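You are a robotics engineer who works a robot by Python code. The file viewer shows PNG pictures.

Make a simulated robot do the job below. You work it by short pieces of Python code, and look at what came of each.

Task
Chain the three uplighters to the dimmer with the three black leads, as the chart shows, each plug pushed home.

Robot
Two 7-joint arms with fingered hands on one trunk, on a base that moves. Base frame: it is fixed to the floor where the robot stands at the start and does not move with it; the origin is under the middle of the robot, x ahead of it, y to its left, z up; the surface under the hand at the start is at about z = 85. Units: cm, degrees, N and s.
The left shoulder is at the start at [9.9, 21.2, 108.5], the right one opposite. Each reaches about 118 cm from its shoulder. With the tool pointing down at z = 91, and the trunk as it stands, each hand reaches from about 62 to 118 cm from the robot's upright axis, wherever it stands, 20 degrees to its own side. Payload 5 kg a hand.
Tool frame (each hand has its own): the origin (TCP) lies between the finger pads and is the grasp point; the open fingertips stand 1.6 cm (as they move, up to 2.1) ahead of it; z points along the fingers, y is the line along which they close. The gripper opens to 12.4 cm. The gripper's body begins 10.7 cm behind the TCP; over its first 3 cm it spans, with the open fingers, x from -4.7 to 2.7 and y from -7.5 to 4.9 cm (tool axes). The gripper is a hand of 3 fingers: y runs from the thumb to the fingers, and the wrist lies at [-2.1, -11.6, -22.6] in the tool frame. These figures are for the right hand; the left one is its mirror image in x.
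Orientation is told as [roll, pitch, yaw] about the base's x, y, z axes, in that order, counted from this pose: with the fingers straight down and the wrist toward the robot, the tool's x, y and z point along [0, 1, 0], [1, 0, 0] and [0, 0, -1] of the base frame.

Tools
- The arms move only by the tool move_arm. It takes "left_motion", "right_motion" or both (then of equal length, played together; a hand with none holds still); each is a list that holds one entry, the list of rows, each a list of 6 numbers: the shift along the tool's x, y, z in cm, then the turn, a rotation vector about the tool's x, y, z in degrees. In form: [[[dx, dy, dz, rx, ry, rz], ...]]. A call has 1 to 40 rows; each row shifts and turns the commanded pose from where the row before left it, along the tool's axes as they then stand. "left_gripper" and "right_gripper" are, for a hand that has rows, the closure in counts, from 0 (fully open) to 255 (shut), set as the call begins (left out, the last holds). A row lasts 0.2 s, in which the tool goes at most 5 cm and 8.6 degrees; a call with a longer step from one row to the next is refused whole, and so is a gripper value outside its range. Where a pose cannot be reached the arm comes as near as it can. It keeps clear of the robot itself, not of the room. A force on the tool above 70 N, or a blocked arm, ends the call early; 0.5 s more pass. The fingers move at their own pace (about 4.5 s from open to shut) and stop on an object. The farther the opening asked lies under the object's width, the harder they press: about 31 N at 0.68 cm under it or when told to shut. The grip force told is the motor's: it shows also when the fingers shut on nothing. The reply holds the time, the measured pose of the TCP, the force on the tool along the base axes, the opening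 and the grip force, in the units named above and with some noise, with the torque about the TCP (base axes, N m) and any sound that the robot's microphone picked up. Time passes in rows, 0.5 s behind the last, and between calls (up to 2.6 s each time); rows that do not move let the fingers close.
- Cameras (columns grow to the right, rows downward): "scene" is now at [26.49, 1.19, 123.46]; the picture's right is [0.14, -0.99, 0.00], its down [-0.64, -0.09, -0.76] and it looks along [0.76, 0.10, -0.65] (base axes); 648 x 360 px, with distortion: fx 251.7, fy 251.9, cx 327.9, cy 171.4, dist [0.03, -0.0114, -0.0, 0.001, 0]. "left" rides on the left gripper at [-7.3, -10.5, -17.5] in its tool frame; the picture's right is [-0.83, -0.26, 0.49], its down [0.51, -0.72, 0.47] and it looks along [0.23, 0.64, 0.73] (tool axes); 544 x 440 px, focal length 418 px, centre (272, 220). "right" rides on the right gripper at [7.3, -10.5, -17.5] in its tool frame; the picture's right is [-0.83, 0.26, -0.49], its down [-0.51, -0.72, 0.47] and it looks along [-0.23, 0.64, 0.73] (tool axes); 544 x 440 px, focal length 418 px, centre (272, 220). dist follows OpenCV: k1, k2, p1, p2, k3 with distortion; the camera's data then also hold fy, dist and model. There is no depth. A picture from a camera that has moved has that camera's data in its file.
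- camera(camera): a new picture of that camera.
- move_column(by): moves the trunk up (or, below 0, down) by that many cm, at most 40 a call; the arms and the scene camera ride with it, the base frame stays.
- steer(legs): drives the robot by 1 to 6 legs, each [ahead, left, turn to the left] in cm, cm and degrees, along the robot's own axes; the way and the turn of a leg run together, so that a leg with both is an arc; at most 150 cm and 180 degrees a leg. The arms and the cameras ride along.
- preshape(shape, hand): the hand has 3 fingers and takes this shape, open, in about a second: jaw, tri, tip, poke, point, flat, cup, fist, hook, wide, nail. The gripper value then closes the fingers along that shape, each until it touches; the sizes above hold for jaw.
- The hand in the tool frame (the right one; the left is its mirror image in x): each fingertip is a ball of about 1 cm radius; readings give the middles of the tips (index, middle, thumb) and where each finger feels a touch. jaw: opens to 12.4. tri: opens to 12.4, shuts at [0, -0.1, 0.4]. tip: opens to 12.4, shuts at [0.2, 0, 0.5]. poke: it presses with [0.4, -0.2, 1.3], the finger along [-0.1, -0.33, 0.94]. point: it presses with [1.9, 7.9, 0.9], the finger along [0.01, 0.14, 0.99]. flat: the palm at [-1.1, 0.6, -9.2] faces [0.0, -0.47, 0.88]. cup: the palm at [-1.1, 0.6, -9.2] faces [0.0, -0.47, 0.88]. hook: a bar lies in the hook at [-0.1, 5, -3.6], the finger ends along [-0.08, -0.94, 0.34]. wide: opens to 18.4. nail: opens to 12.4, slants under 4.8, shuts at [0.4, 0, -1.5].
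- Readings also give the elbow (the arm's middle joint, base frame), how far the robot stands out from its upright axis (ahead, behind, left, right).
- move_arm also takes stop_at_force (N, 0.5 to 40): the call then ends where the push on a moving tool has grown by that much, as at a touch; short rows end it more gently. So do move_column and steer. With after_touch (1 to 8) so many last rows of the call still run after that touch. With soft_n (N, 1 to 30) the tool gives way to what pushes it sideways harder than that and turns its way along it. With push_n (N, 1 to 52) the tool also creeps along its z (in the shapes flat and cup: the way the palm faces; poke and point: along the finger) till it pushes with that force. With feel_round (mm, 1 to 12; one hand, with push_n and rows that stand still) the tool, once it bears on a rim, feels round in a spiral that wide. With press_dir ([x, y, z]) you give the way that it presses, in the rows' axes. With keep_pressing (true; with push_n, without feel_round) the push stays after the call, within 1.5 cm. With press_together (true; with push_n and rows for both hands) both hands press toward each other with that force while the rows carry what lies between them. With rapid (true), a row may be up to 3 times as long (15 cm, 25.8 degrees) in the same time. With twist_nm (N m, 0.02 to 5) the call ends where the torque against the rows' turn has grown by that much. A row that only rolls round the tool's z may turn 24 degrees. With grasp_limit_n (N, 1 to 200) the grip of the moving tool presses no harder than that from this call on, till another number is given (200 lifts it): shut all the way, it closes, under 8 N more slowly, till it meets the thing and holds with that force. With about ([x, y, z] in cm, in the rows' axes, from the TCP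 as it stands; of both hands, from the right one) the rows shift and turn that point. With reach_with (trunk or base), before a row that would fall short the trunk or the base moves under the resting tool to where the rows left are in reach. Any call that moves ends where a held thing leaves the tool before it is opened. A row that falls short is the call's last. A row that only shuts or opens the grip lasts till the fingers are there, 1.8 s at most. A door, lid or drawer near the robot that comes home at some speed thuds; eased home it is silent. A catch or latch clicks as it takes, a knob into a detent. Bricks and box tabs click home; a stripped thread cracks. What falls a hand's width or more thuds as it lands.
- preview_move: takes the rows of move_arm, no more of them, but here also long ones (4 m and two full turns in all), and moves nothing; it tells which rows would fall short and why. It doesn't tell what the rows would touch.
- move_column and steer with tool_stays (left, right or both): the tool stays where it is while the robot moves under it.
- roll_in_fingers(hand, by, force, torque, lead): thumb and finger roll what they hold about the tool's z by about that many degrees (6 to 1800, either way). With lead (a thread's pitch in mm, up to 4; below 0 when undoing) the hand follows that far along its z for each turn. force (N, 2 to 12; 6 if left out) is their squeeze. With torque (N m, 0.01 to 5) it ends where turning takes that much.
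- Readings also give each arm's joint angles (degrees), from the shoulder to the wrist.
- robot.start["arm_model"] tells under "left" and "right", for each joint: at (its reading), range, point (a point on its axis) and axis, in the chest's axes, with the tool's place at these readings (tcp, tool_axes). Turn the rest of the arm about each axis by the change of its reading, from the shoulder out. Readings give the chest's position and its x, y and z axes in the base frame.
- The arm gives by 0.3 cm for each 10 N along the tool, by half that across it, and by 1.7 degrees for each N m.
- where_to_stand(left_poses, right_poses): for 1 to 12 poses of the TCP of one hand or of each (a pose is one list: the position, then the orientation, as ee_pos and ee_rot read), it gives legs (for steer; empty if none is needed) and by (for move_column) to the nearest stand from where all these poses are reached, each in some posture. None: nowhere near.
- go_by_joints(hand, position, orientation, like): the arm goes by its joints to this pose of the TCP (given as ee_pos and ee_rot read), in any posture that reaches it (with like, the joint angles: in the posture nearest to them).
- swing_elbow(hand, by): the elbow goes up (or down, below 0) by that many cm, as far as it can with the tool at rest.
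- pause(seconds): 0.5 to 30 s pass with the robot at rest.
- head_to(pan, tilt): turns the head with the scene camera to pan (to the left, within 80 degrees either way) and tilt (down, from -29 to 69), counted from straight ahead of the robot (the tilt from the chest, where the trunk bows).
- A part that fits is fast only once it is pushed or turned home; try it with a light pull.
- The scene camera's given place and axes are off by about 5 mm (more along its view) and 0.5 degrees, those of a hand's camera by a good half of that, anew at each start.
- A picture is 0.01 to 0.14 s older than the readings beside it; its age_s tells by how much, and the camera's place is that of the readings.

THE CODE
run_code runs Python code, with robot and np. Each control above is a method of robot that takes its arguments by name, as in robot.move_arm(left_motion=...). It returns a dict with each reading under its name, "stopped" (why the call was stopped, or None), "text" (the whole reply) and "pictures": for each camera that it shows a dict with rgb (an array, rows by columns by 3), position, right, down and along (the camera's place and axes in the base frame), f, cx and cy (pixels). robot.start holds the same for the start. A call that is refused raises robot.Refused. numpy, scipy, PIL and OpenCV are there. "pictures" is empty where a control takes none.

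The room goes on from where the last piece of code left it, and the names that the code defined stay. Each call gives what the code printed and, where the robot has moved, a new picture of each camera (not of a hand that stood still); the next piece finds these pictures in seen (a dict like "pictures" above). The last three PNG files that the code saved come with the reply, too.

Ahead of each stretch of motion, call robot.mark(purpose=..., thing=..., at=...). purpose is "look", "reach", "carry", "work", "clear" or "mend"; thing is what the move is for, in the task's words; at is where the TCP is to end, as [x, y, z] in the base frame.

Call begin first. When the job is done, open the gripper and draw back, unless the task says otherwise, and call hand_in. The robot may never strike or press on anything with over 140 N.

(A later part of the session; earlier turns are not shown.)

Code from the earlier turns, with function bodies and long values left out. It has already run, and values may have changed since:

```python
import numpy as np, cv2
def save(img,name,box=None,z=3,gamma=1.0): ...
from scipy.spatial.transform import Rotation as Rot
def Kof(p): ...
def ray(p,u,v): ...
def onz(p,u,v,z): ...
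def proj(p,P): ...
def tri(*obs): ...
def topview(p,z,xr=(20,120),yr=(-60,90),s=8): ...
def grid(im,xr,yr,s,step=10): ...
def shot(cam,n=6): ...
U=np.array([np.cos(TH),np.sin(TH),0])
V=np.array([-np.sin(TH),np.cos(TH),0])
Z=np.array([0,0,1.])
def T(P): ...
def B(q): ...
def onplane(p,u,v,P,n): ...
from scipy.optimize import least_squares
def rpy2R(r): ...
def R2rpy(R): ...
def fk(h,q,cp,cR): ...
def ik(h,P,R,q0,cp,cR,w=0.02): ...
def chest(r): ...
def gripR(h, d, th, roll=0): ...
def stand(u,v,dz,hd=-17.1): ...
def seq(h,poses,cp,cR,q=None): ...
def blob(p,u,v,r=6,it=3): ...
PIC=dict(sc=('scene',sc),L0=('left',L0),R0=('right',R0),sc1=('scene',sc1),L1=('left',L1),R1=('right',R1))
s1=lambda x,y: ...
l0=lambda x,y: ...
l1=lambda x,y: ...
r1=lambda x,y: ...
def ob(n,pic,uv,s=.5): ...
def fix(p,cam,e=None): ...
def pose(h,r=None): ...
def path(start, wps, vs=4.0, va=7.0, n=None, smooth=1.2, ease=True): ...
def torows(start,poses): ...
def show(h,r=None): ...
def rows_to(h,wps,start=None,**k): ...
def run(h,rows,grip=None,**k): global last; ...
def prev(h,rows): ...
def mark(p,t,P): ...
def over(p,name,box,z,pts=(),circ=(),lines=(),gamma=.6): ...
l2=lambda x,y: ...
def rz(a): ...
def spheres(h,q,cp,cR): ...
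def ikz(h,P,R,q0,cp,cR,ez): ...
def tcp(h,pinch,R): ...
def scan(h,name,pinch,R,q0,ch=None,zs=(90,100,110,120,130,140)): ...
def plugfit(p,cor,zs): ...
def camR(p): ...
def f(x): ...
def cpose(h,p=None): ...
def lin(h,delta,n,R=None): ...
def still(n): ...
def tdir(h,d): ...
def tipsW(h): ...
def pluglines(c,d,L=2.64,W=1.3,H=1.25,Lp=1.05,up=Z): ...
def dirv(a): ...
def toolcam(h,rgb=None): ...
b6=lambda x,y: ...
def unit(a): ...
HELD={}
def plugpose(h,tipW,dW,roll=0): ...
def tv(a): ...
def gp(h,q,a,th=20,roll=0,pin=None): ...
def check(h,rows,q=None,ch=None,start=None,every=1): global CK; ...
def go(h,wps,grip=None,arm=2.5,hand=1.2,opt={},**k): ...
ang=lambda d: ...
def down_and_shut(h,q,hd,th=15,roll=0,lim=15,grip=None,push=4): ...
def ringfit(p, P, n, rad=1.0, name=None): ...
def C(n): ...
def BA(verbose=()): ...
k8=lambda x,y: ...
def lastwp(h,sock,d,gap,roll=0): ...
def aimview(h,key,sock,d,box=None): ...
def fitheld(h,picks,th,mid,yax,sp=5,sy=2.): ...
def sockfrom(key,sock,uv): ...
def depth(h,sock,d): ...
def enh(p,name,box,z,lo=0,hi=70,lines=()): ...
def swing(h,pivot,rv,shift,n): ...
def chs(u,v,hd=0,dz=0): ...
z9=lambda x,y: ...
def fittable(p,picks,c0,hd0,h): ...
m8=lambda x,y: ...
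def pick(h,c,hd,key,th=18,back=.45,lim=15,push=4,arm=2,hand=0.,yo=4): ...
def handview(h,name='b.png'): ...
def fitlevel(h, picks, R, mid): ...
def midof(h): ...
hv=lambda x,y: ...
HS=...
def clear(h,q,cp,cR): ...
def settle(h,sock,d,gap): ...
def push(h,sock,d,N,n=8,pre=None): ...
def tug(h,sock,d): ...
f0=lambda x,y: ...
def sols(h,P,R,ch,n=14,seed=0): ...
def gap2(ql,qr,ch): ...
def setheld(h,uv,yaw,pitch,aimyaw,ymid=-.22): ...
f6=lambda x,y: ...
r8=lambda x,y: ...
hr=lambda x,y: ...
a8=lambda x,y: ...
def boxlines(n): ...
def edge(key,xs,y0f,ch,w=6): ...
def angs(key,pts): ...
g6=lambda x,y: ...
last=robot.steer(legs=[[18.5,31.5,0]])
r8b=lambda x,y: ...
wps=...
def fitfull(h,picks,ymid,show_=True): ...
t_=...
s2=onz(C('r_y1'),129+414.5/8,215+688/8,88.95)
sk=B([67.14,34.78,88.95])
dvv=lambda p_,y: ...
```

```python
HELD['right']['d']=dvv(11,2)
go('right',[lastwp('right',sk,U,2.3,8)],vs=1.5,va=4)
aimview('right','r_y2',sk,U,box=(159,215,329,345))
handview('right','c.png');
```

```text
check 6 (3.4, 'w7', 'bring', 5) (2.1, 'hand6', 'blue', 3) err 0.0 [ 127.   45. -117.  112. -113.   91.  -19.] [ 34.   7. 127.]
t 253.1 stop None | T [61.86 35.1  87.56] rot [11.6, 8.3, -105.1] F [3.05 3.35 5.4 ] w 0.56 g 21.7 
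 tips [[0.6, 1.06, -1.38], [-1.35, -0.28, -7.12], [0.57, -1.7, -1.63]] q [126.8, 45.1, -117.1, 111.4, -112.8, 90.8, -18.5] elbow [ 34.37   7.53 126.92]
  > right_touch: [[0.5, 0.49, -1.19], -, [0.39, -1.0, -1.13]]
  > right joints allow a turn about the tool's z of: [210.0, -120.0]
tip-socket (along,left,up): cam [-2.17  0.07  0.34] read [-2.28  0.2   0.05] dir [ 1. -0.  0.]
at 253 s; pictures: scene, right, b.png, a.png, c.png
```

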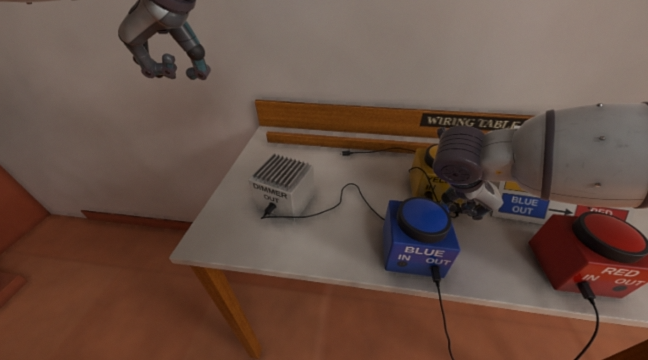

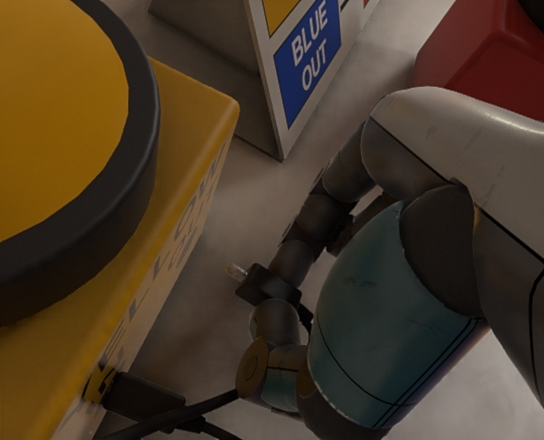

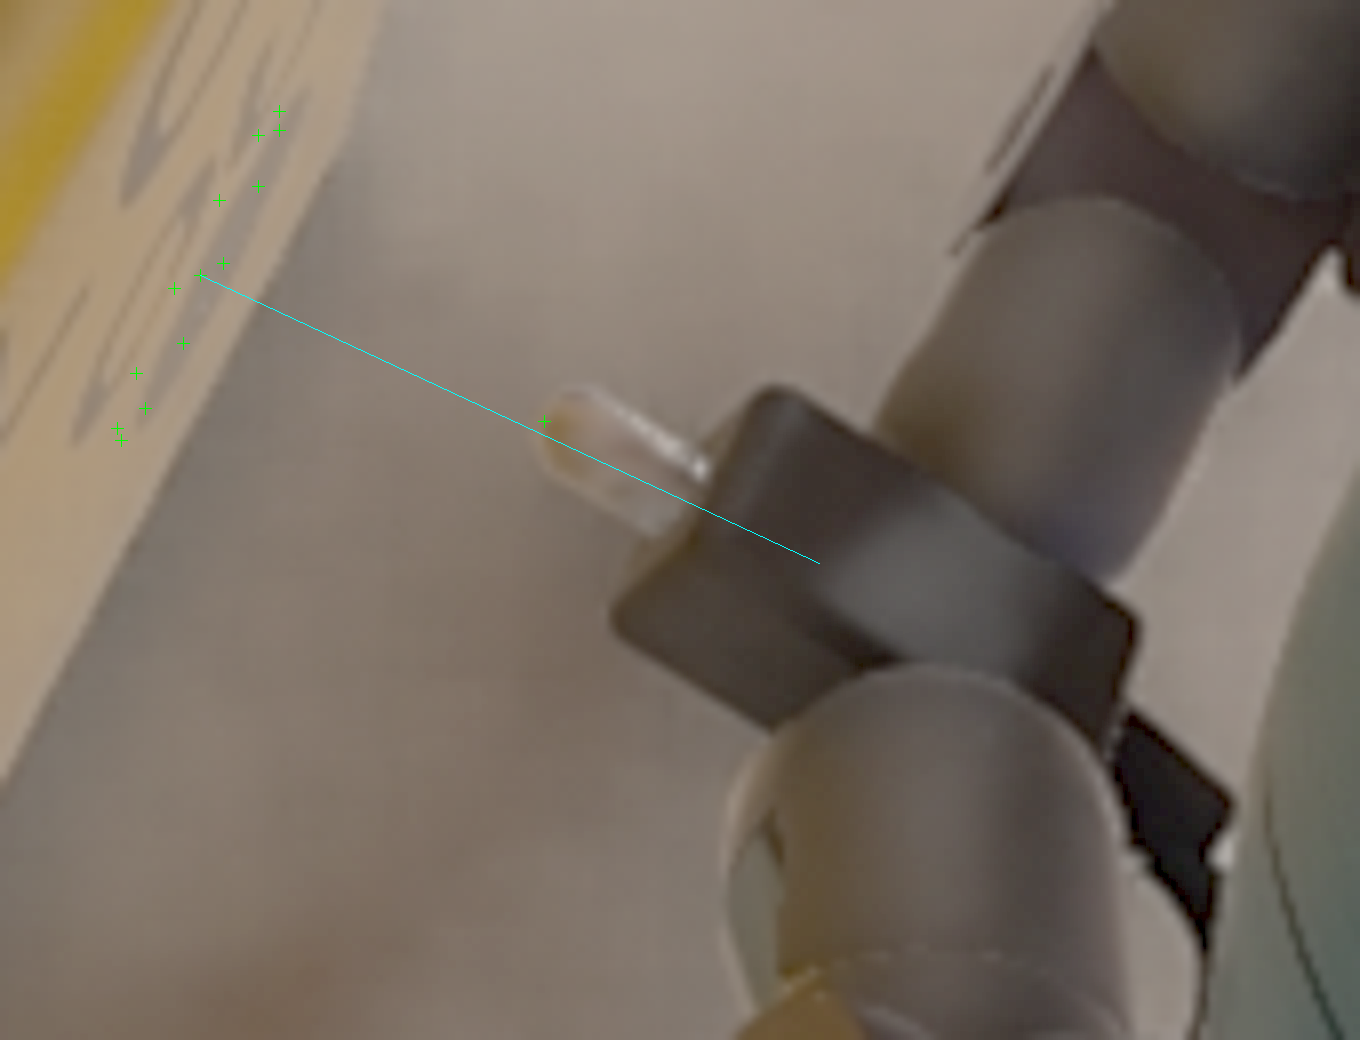

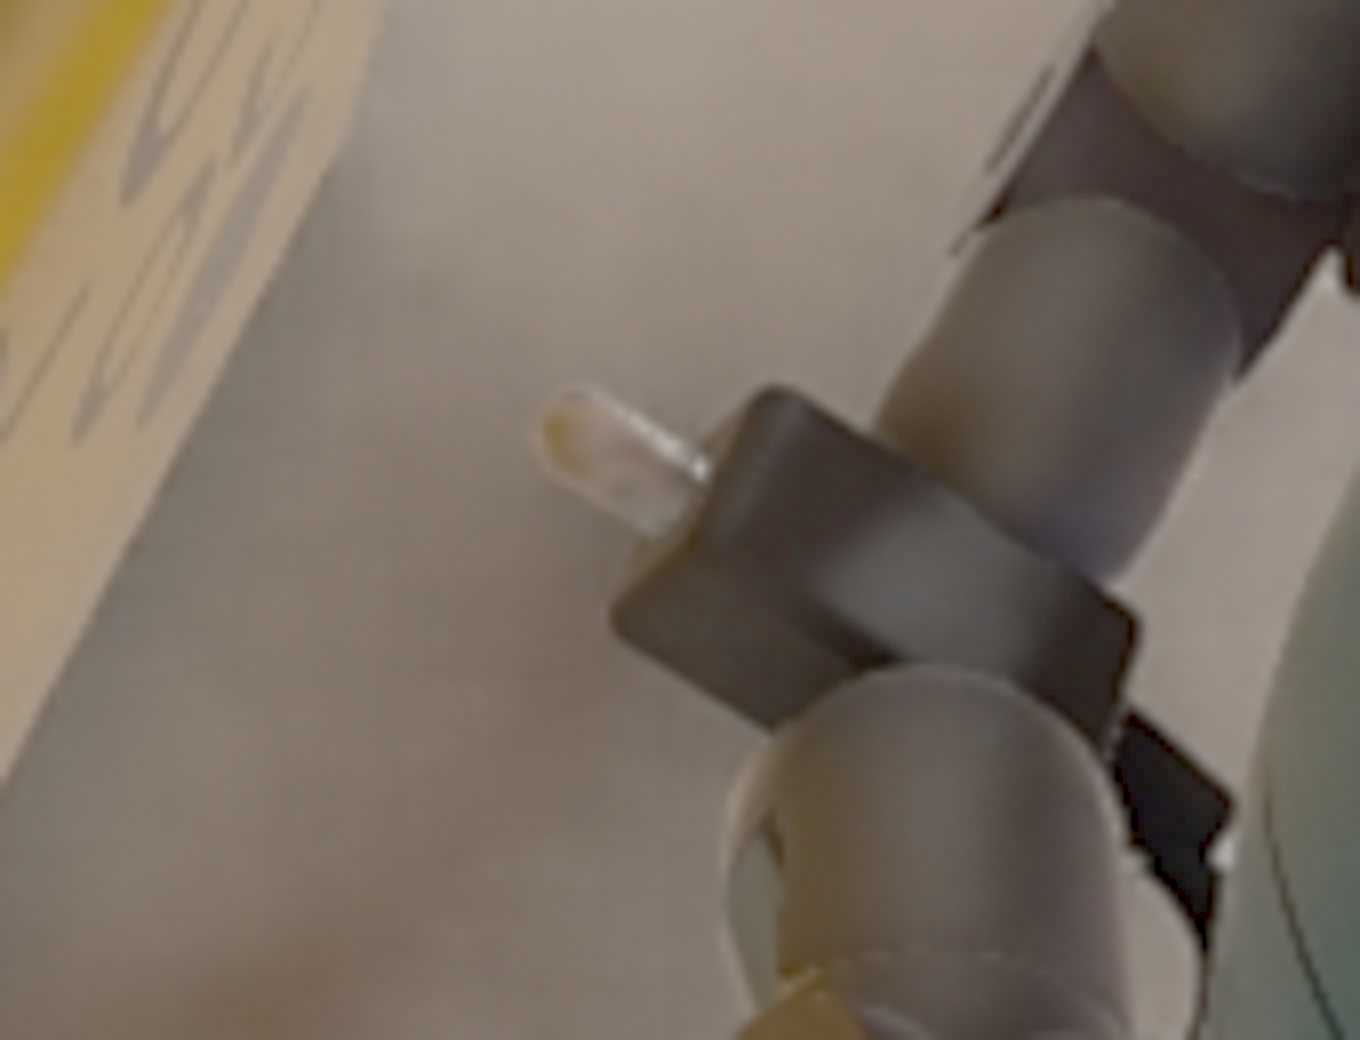

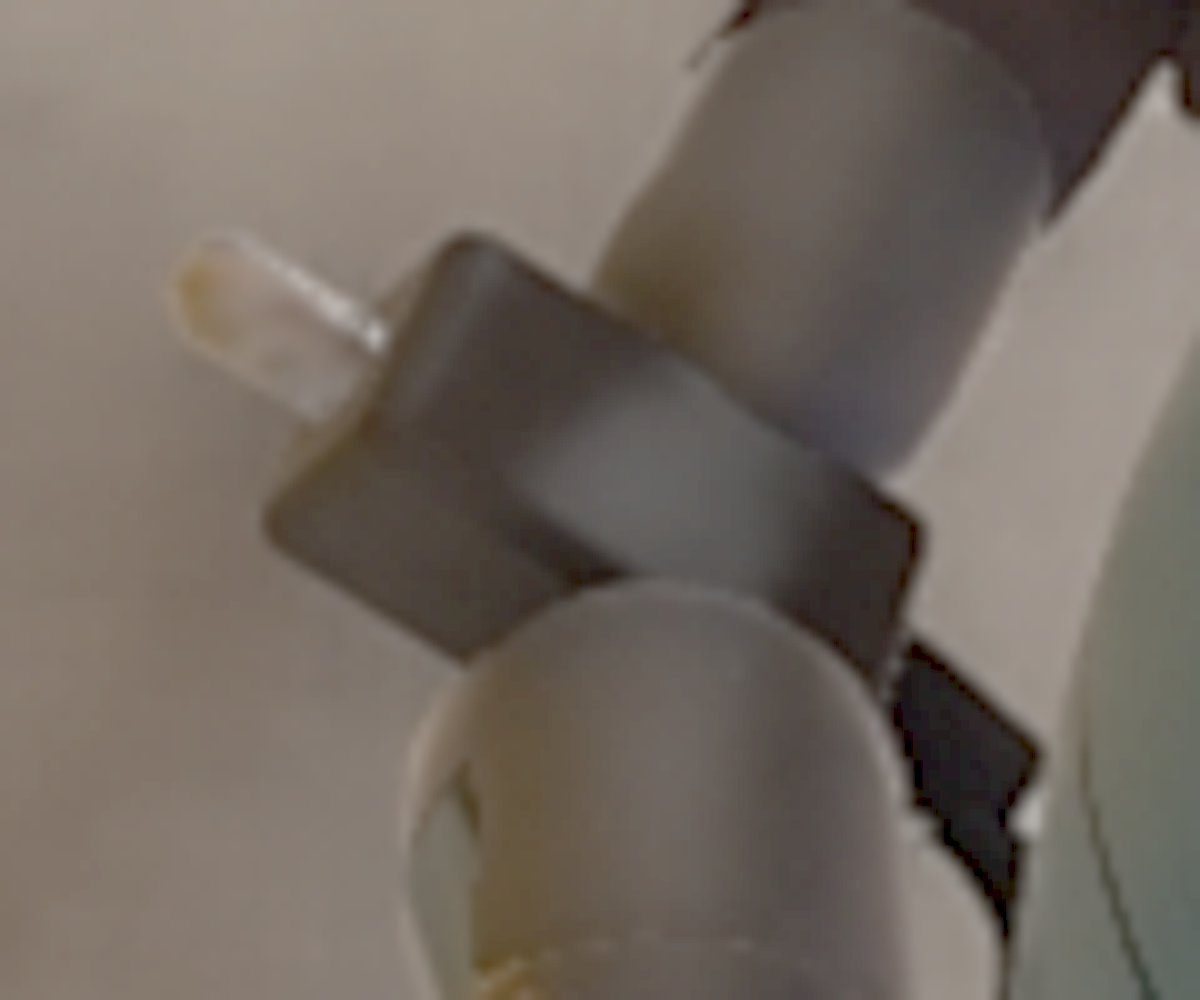

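```python
print(T(last['right_wrist_torque']))
last=robot.pause(seconds=.5);show('right');F=T(last['right_mean force']);M=T(last['right_wrist_torque']);print(F,M,'line',T(pose('right')[0])+100*np.cross(F,M)/(F@F))
PIC['s33']=('scene',shot('scene',8))
over(C('s33'),'a.png',(330,115,520,235),7,gamma=.7)
PIC['r_y3']=('right',shot('right',8))
over(C('r_y3'),'b.png',(40,230,400,440),4,gamma=.45)
```

```text
[ 0.13  0.02 -0.12]
t 253.6 stop None | T [61.88 35.09 87.54] rot [11.6, 8.3, -105.1] F [3.16 2.65 3.1 ] w 0.56 g 22.0 
 tips [[0.6, 1.06, -1.38], [-1.35, -0.28, -7.12], [0.57, -1.7, -1.63]] q [126.8, 45.1, -117.1, 111.4, -112.8, 90.8, -18.5] elbow [ 34.53   7.53 126.96]
  > left_mean force: [0.4, -0.26, -0.42]
  > right_mean force: [3.37, 1.48, 4.09]
  > right_touch: [[0.5, 0.48, -1.15], -, [0.26, -1.05, -1.14]]
[2.79 2.41 4.09] [ 0.12  0.03 -0.13] line [60.5  37.87 86.84]
at 254 s; pictures: scene, a.png, b.png
```

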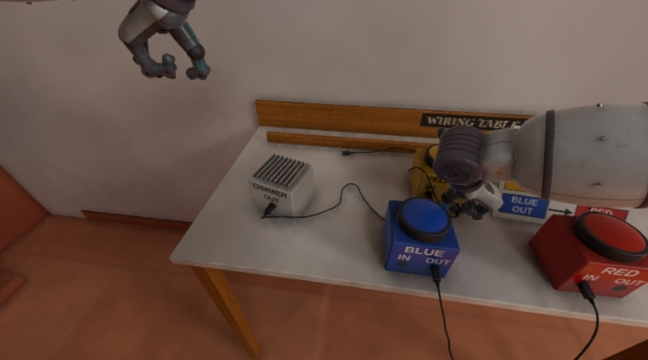

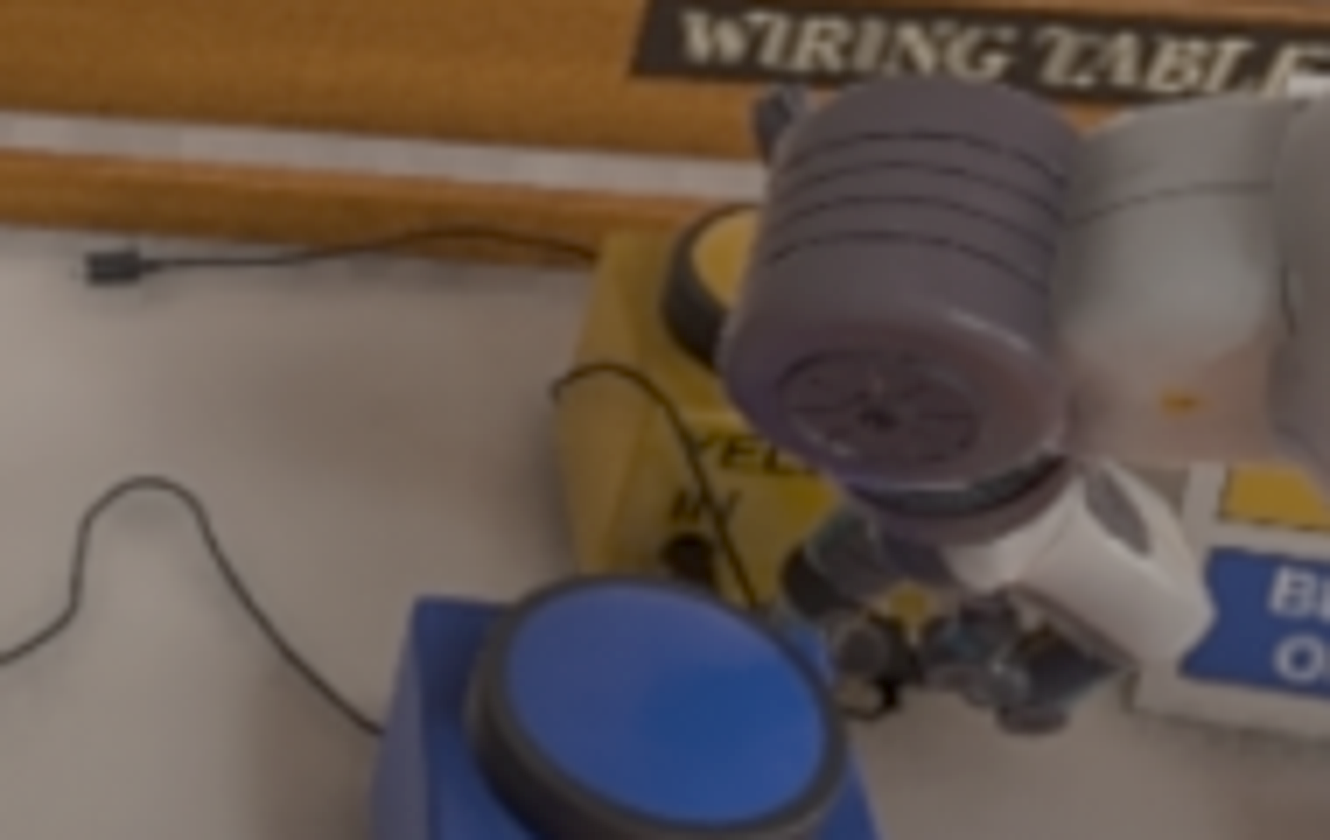

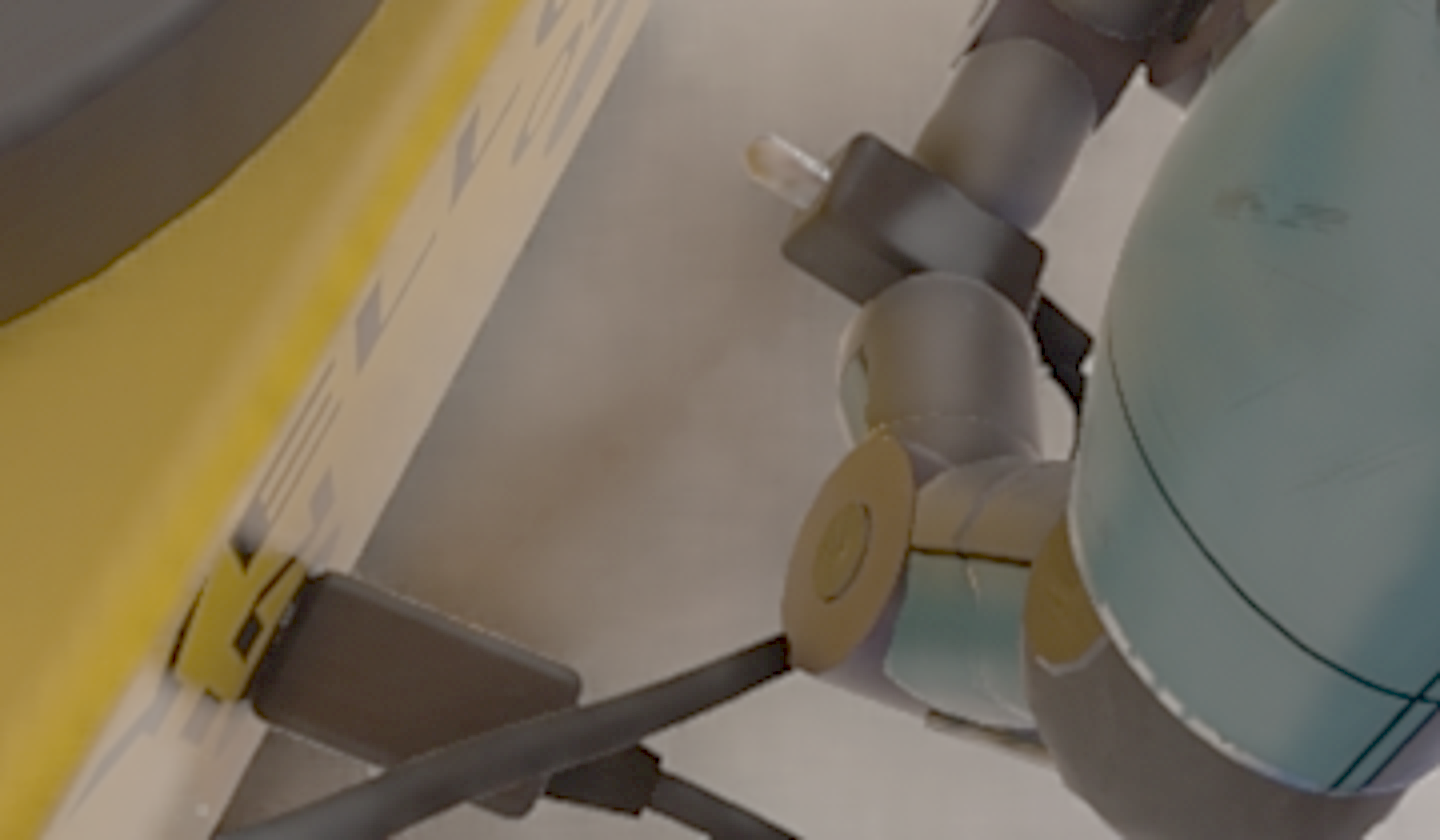

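```python
t2,d2=fitfull('right',{'tip':hr(180,265),(1,1,1):hr(466,224),(-1,1,1):hr(930,522),(1,-1,-1):hr(260,526),(1,-1,1):hr(378,418)},-.24)
pc=C('r_y2');a=T(onz(pc,159+222/8,215+260/8,88.95));b1=T(onz(pc,40+420/4,230+603/4,88.95));b2=T(onz(pc,40+345/4,230+757/4,88.95));print(a,b1,b2,(b1[1]+b2[1])/2-a[1],T(pc['position']))
P_,R_=cpose('right',PIC['r_y2'][1]);print(T(P_+R_@t2),T(R_@d2))
print(angs('r_y2',edge('r_y2',range(170,225),lambda x:57+(x-150)*.51,2)),angs('r_y2',[(159+222/8,215+260/8)]))
print(T(onz(pc,200,82.5,96.1)),T(onz(C('r_rin2'),800/3,93/3,96.1)),T(onz(C('r_rin2'),225.5,280.5,88.95)))
```

```text
centre [ 0.96 -0.18 -1.03] pitch,yaw,roll [2.57 5.51 3.48] sd [1.46 1.   1.85] tip [ 3.27  0.04 -0.92] [ 0.1 -0.9  0.6 -0.3 -0.3 -0.2  0.   1.3 -0.4  0.2  0.2]
[67.07 34.64 88.95] [66.02 40.54 88.95] [66.   42.01 88.95] 6.639875567062717 [ 65.31  42.63 107.19]
[65.   34.82 89.39] [ 0.99 -0.08  0.14]
(np.float64(45.57823687963265), np.float64(0.01644313220667652)) (np.float64(66.34844436458566), np.float64(0.0))
[68.75 31.79 96.1 ] [46.35  6.18 96.1 ] [45.44 15.67 88.95]
at 254 s; pictures: none, as the robot has not moved
```

```python
HELD['right']['tip']=t2;HELD['right']['d']=d2
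sk=B([67.08,34.70,88.95]);e=depth('right',sk,U)
P,R=pose('right');tipw=P+R@t2
rows=swing('right',tipw,V*4.5,U*1.75-V*.12-Z*.27,4);check('right',rows)
mark('work','third black lead',P+U*3.3)
run('right',rows+still(2));e=depth('right',sk,U)
PIC['r_y4']=('right',handview('right'))
```

```text
tip-socket [-2.07  0.1   0.42] [-2.17  0.23  0.13] meanF [2.79 2.41 4.09]
check 4 (3.7, 'w7', 'bring', 0) (1.8, 'hand0', 'yellow', 3) err 0.0 [ 127.   43. -116.  106. -108.   91.  -24.] [ 35.   9. 127.]
t 255.0 stop None | T [63.48 34.84 87.68] rot [7.2, 8.4, -105.6] F [-0.15  0.16 -0.1 ] w 0.57 g 10.4 
 tips [[0.61, 1.23, -1.41], [-1.35, -0.28, -7.12], [0.34, -1.75, -1.6]] q [126.5, 43.3, -116.3, 106.3, -108.6, 91.4, -23.9] elbow [ 35.42   8.65 127.13]
  > left_mean force: [0.01, -0.55, -0.07]
  > right_mean force: [0.65, 0.26, 0.72]
  > right_touch: [[0.46, 0.55, -1.34], -, [0.21, -0.85, -1.32]]
  > right joints allow a turn about the tool's z of: [220.0, -120.0]
   tip-socket [-0.43  0.02 -0.03] [-0.46 -0.01  0.04] meanF [0.54 0.44 0.72]
at 255 s; pictures: scene, right, b.png
```

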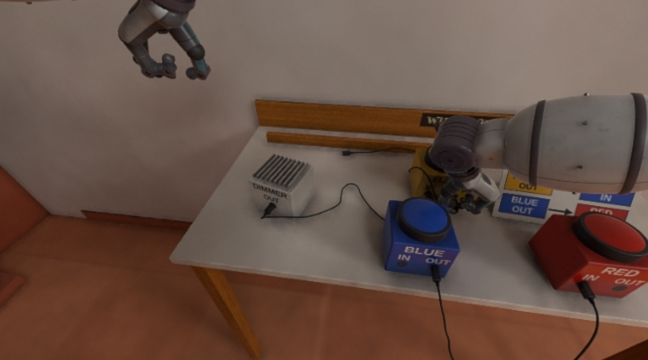

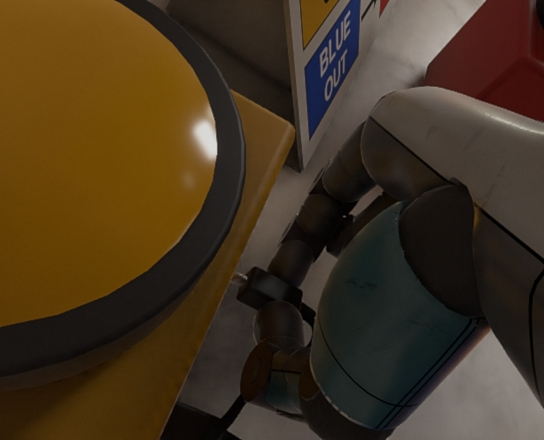

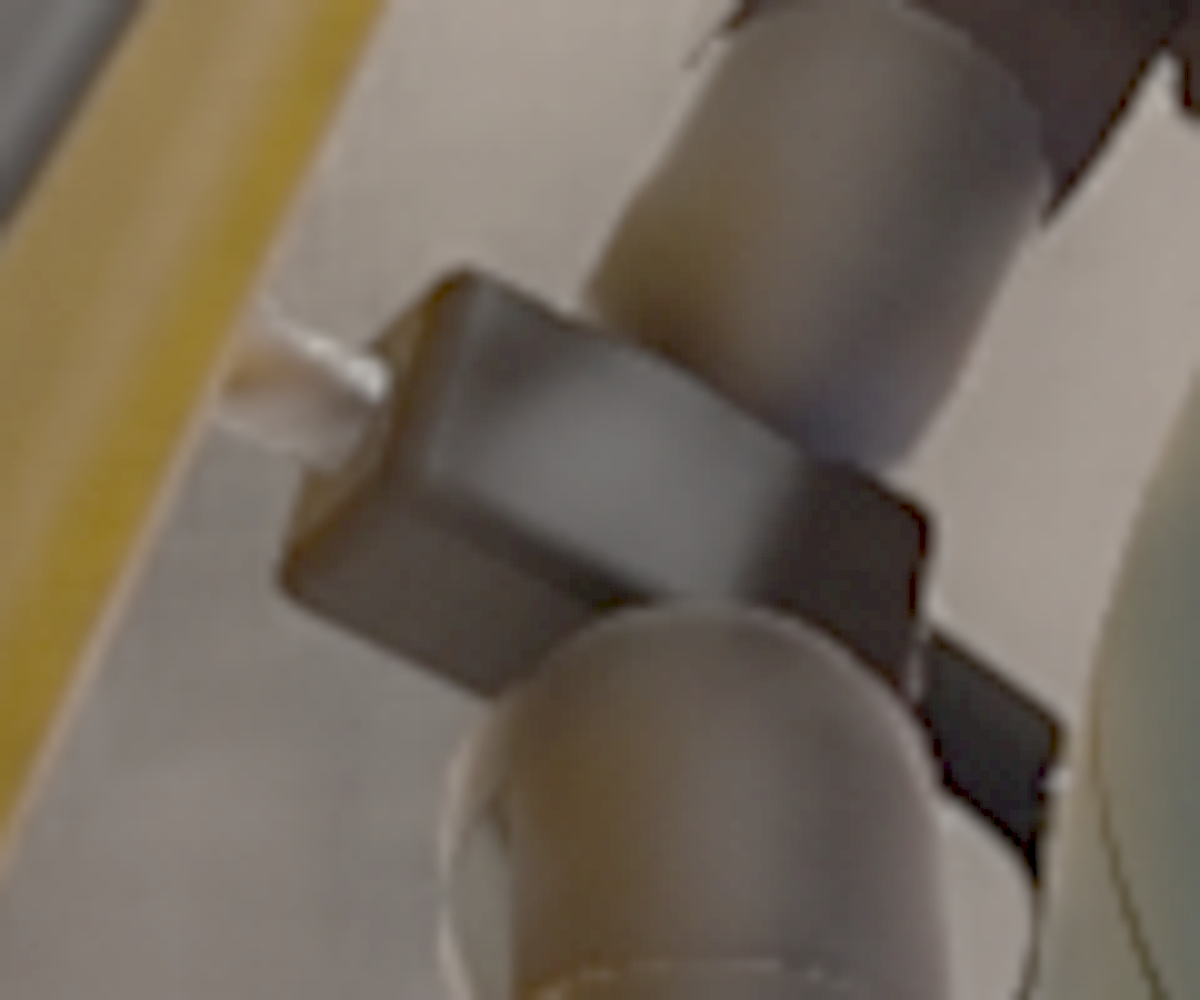

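```python
t3,d3=fitfull('right',{(1,1,1):hr(462,258),(-1,1,1):hr(936,510),(1,-1,-1):hr(272,585),(1,-1,1):hr(398,472),'tip':hr(182,330)},-.2)
HELD['right']['tip']=t3;HELD['right']['d']=d3
e=depth('right',sk,U);print(T(pose('right')[1]@d3))
print(T(onz(C('r_y4'),260,105.5,96.1)))
over(C('r_y4'),'a.png',(200,70,320,170),10,pts=[B([68.5,31.79+.06,96.1])],gamma=.5)
```

```text
centre [ 0.84 -0.21 -0.96] pitch,yaw,roll [ 1.6  -1.11  4.3 ] sd [1.37 0.91 1.76] tip [ 3.17 -0.25 -0.9 ] [ 0.1  0.3 -0.4 -0.   1.   0.5 -0.1  0.2 -0.7 -1.  -0. ]
   tip-socket [-0.51  0.33 -0.01] [-0.57  0.28  0.04] meanF [0.54 0.44 0.72]
[0.99 0.03 0.1 ]
[68.65 32.02 96.1 ]
at 258 s; pictures: a.png
```

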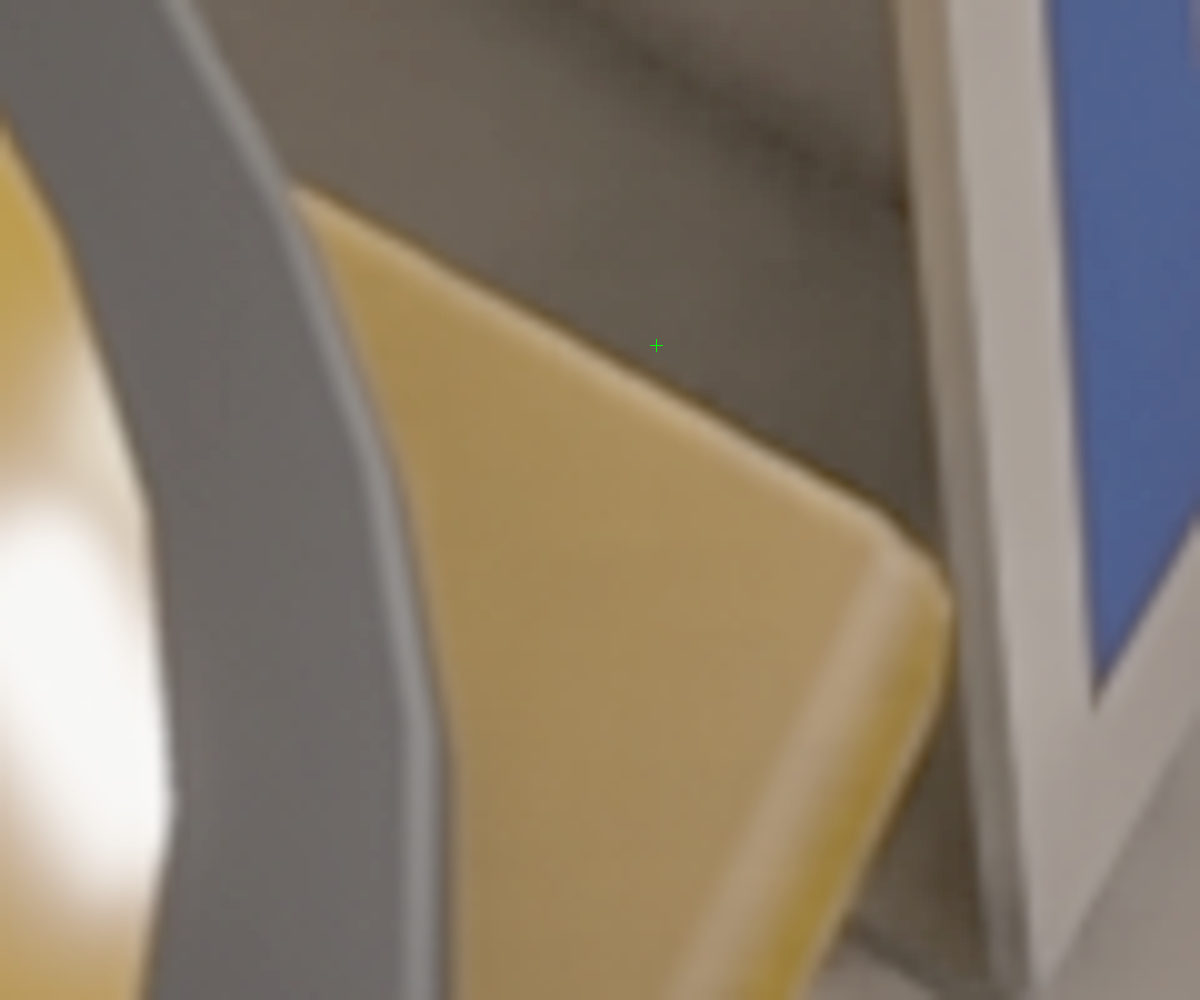

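```python
P,R=pose('right');tipw=P+R@t3
rows=swing('right',tipw,V*1.5-Z*2.5,U*.2-V*.25-Z*.04,2);check('right',rows)
run('right',rows)
e=push('right',sk,U,6,7)
PIC['r_y5']=('right',handview('right'))
```

```text
check 2 (5.4, 'w7', 'bring', 0) (1.8, 'hand0', 'yellow', 0) err 0.0 [ 126.   43. -116.  105. -106.   93.  -24.] [ 36.   9. 127.]
t 261.5 stop None | T [63.86 34.8  87.64] rot [5.5, 8.5, -108.5] F [0.96 0.29 1.4 ] w 0.41 g 11.4 
 tips [[0.64, 1.11, -1.27], [-1.35, -0.28, -7.12], [0.17, -1.72, -1.61]] q [126.2, 42.6, -115.7, 104.3, -106.2, 92.6, -23.8] elbow [ 35.7    9.09 127.02]
  > right_touch: [[0.51, 0.57, -1.29], -, [0.17, -0.84, -1.45]]
  > right joints allow a turn about the tool's z of: [220.0, -120.0]
t 263.4 stop None | T [64.2  34.73 87.68] rot [5.6, 8.5, -108.5] F [-3.18 -0.56  0.7 ] w 0.37 g 21.2 
 tips [[0.48, 1.13, -1.31], [-1.35, -0.28, -7.12], [0.17, -1.72, -1.61]] q [126.1, 42.2, -115.6, 103.4, -106.1, 92.5, -24.3] elbow [ 35.5    9.53 126.93]
  > left_mean force: [0.15, 0.05, 0.15]
  > right_mean force: [-1.67, 0.79, 1.07]
  > right_touch: [[0.3, 0.48, -1.03], -, [-0.03, -0.94, -1.0]]
  > right joints allow a turn about the tool's z of: [220.0, -120.0]
   tip-socket [ 0.29 -0.09  0.05] [ 0.18  0.03 -0.04] meanF [-1.83  0.26  1.07]
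   torque [ 0.07 -0.06 -0.01]
at 263 s; pictures: scene, right, b.png
```

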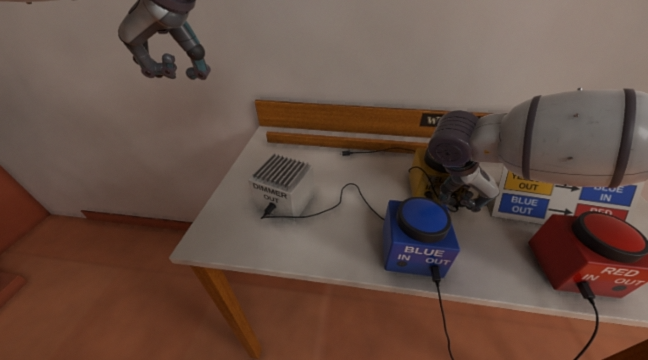

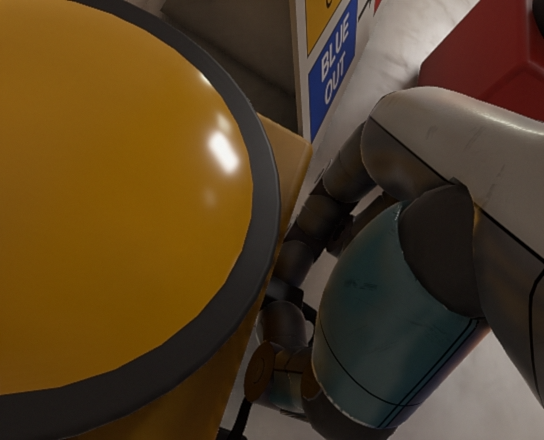

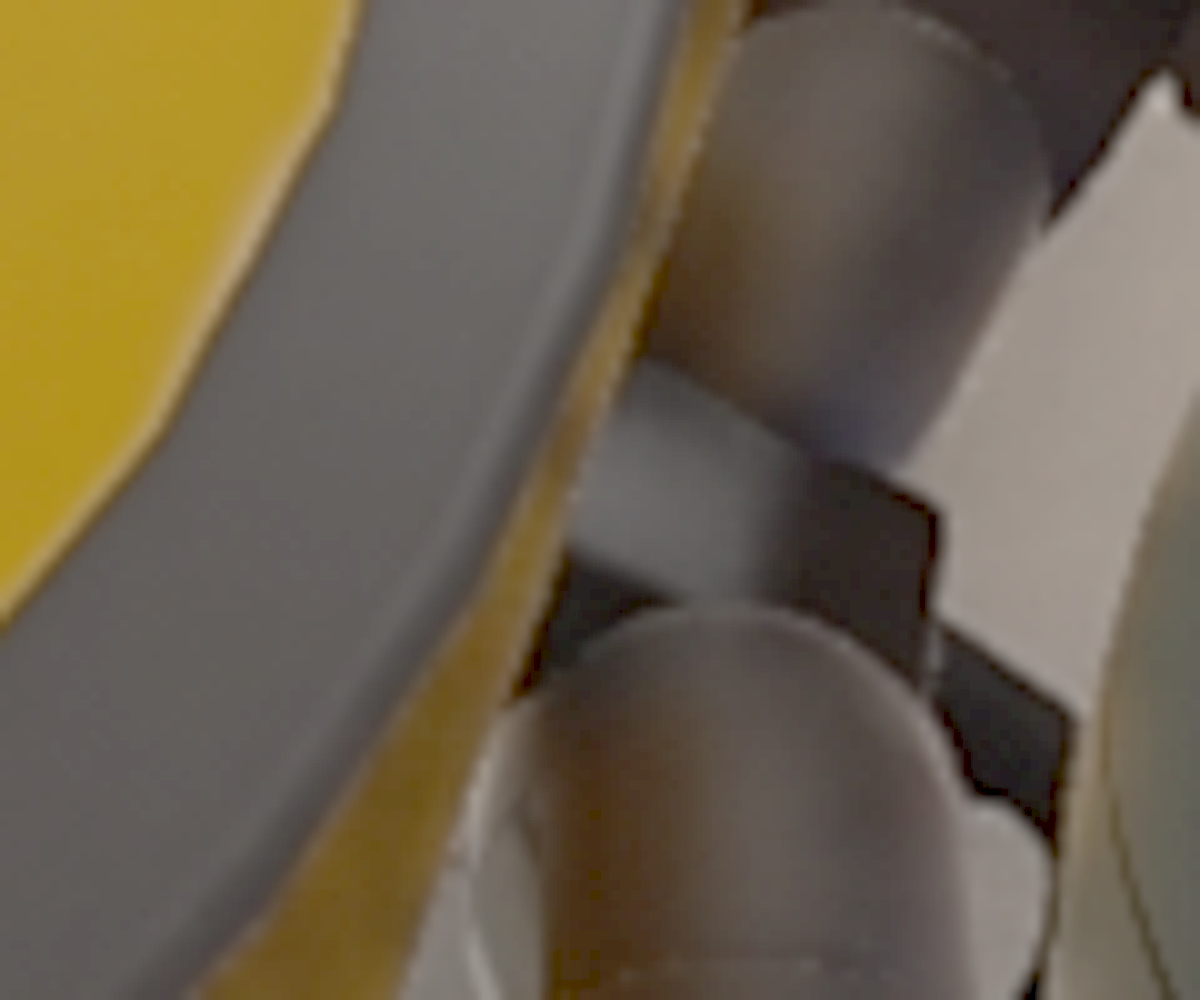

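```python
e=push('right',sk,U,13,8)
PIC['r_y6']=('right',handview('right'))
```

```text
t 265.3 stop None | T [64.47 34.68 87.61] rot [5.6, 8.5, -108.6] F [-11.37  -2.14   1.6 ] w 0.38 g 22.0 
 tips [[0.58, 1.23, -1.3], [-1.35, -0.28, -7.12], [0.05, -1.51, -1.58]] q [125.9, 42.0, -115.5, 102.7, -106.2, 92.4, -24.6] elbow [ 36.06   9.64 127.  ]
  > left_mean force: [0.11, -0.23, -0.09]
  > right_mean force: [-8.65, 1.64, 0.86]
  > right_touch: [[0.28, 0.49, -0.98], -, [-0.13, -0.92, -1.12]]
  > right joints allow a turn about the tool's z of: [220.0, -120.0]
   tip-socket [ 0.43 -0.11 -0.02] [ 0.46 -0.03 -0.11] meanF [-8.75 -0.98  0.86]
   torque [ 0.1  -0.15 -0.04]
at 265 s; pictures: scene, b.png
```

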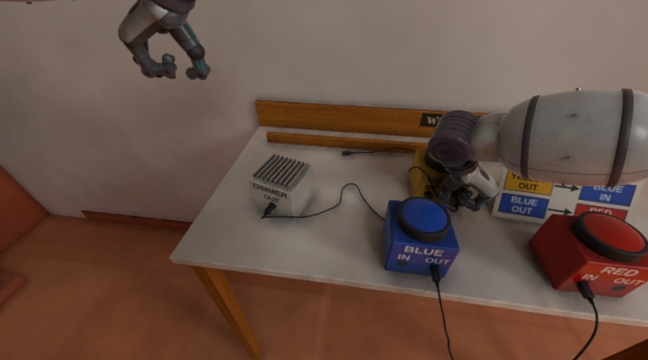

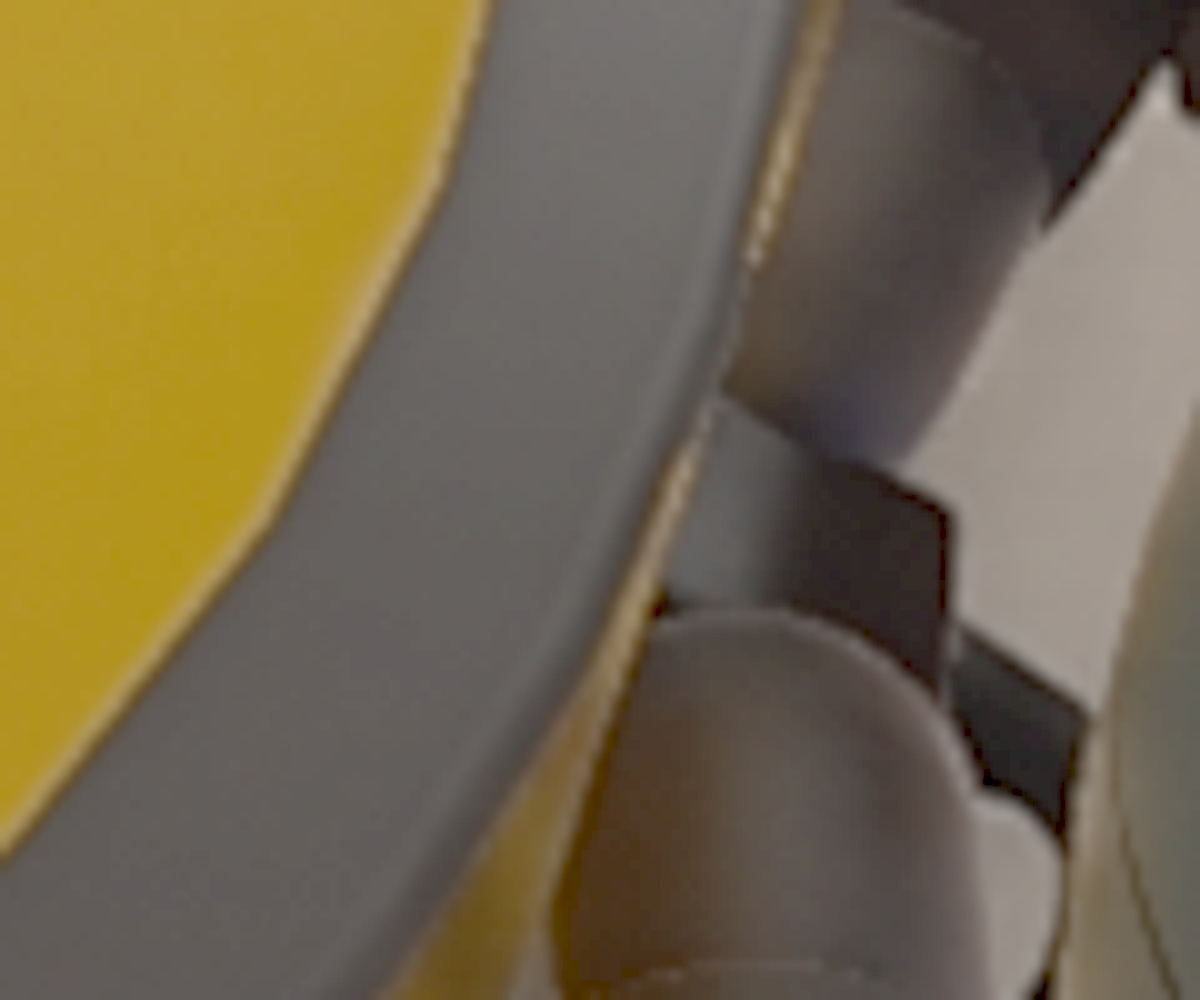

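```python
e=push('right',sk,U,16,10)
PIC['r_y7']=('right',handview('right'))
```

```text
t 267.4 stop None | T [64.9  34.76 87.65] rot [5.7, 8.3, -108.5] F [-12.95  -1.79   1.7 ] w 0.38 g 21.4 
 tips [[0.58, 1.23, -1.3], [-1.35, -0.28, -7.12], [0.0, -1.59, -1.53]] q [125.8, 41.8, -115.4, 102.2, -106.1, 92.3, -24.9] elbow [ 36.34   9.57 126.67]
  > left_mean force: [0.0, -0.08, -0.06]
  > right_mean force: [-12.71, 2.57, 1.44]
  > right_touch: [[0.35, 0.48, -1.08], -, [-0.18, -0.81, -1.2]]
  > right joints allow a turn about the tool's z of: [220.0, -120.0]
   tip-socket [ 0.89 -0.15  0.12] [ 0.88  0.06 -0.07] meanF [-12.9   -1.28   1.44]
   torque [ 0.04 -0.12 -0.03]
at 267 s; pictures: scene, right, b.png
```

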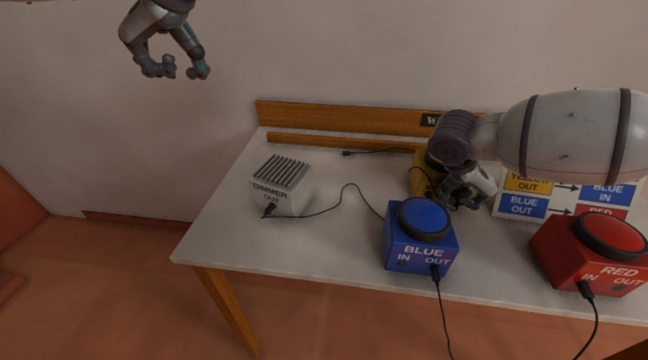

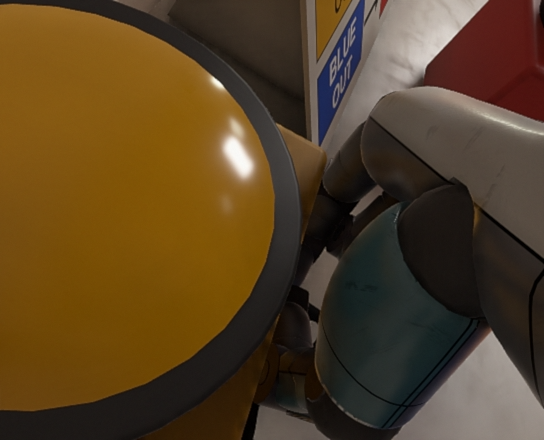

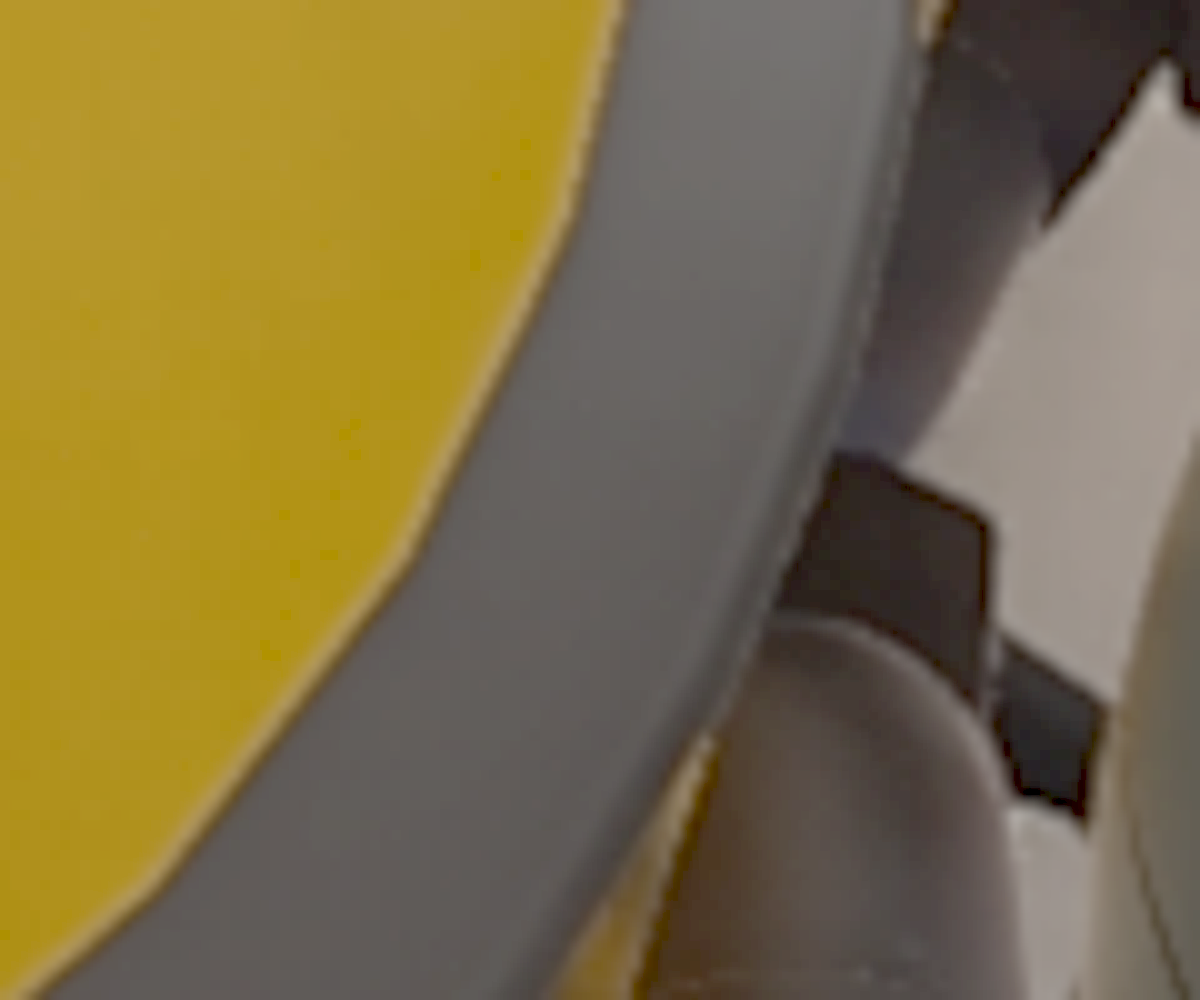

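```python
e=push('right',sk,U,17,6)
PIC['r_y8']=('right',handview('right'))
```

```text
t 268.8 stop None | T [64.84 34.7  87.63] rot [5.6, 8.4, -108.5] F [-15.9   -0.71   2.3 ] w 0.37 g 21.3 
 tips [[0.58, 1.23, -1.3], [-1.35, -0.28, -7.12], [-0.1, -1.61, -1.61]] q [125.8, 41.8, -115.4, 102.0, -106.1, 92.3, -25.1] elbow [ 36.15   9.49 126.67]
  > left_mean force: [0.15, -0.12, -0.14]
  > right_mean force: [-15.52, 3.82, 1.72]
  > right_touch: [[0.3, 0.56, -0.97], -, [-0.33, -0.81, -1.12]]
  > right joints allow a turn about the tool's z of: [220.0, -120.0]
   tip-socket [ 0.84 -0.13  0.06] [ 0.83  0.   -0.09] meanF [-15.96  -0.91   1.72]
   torque [ 0.03 -0.18 -0.05]
at 269 s; pictures: scene, b.png
```

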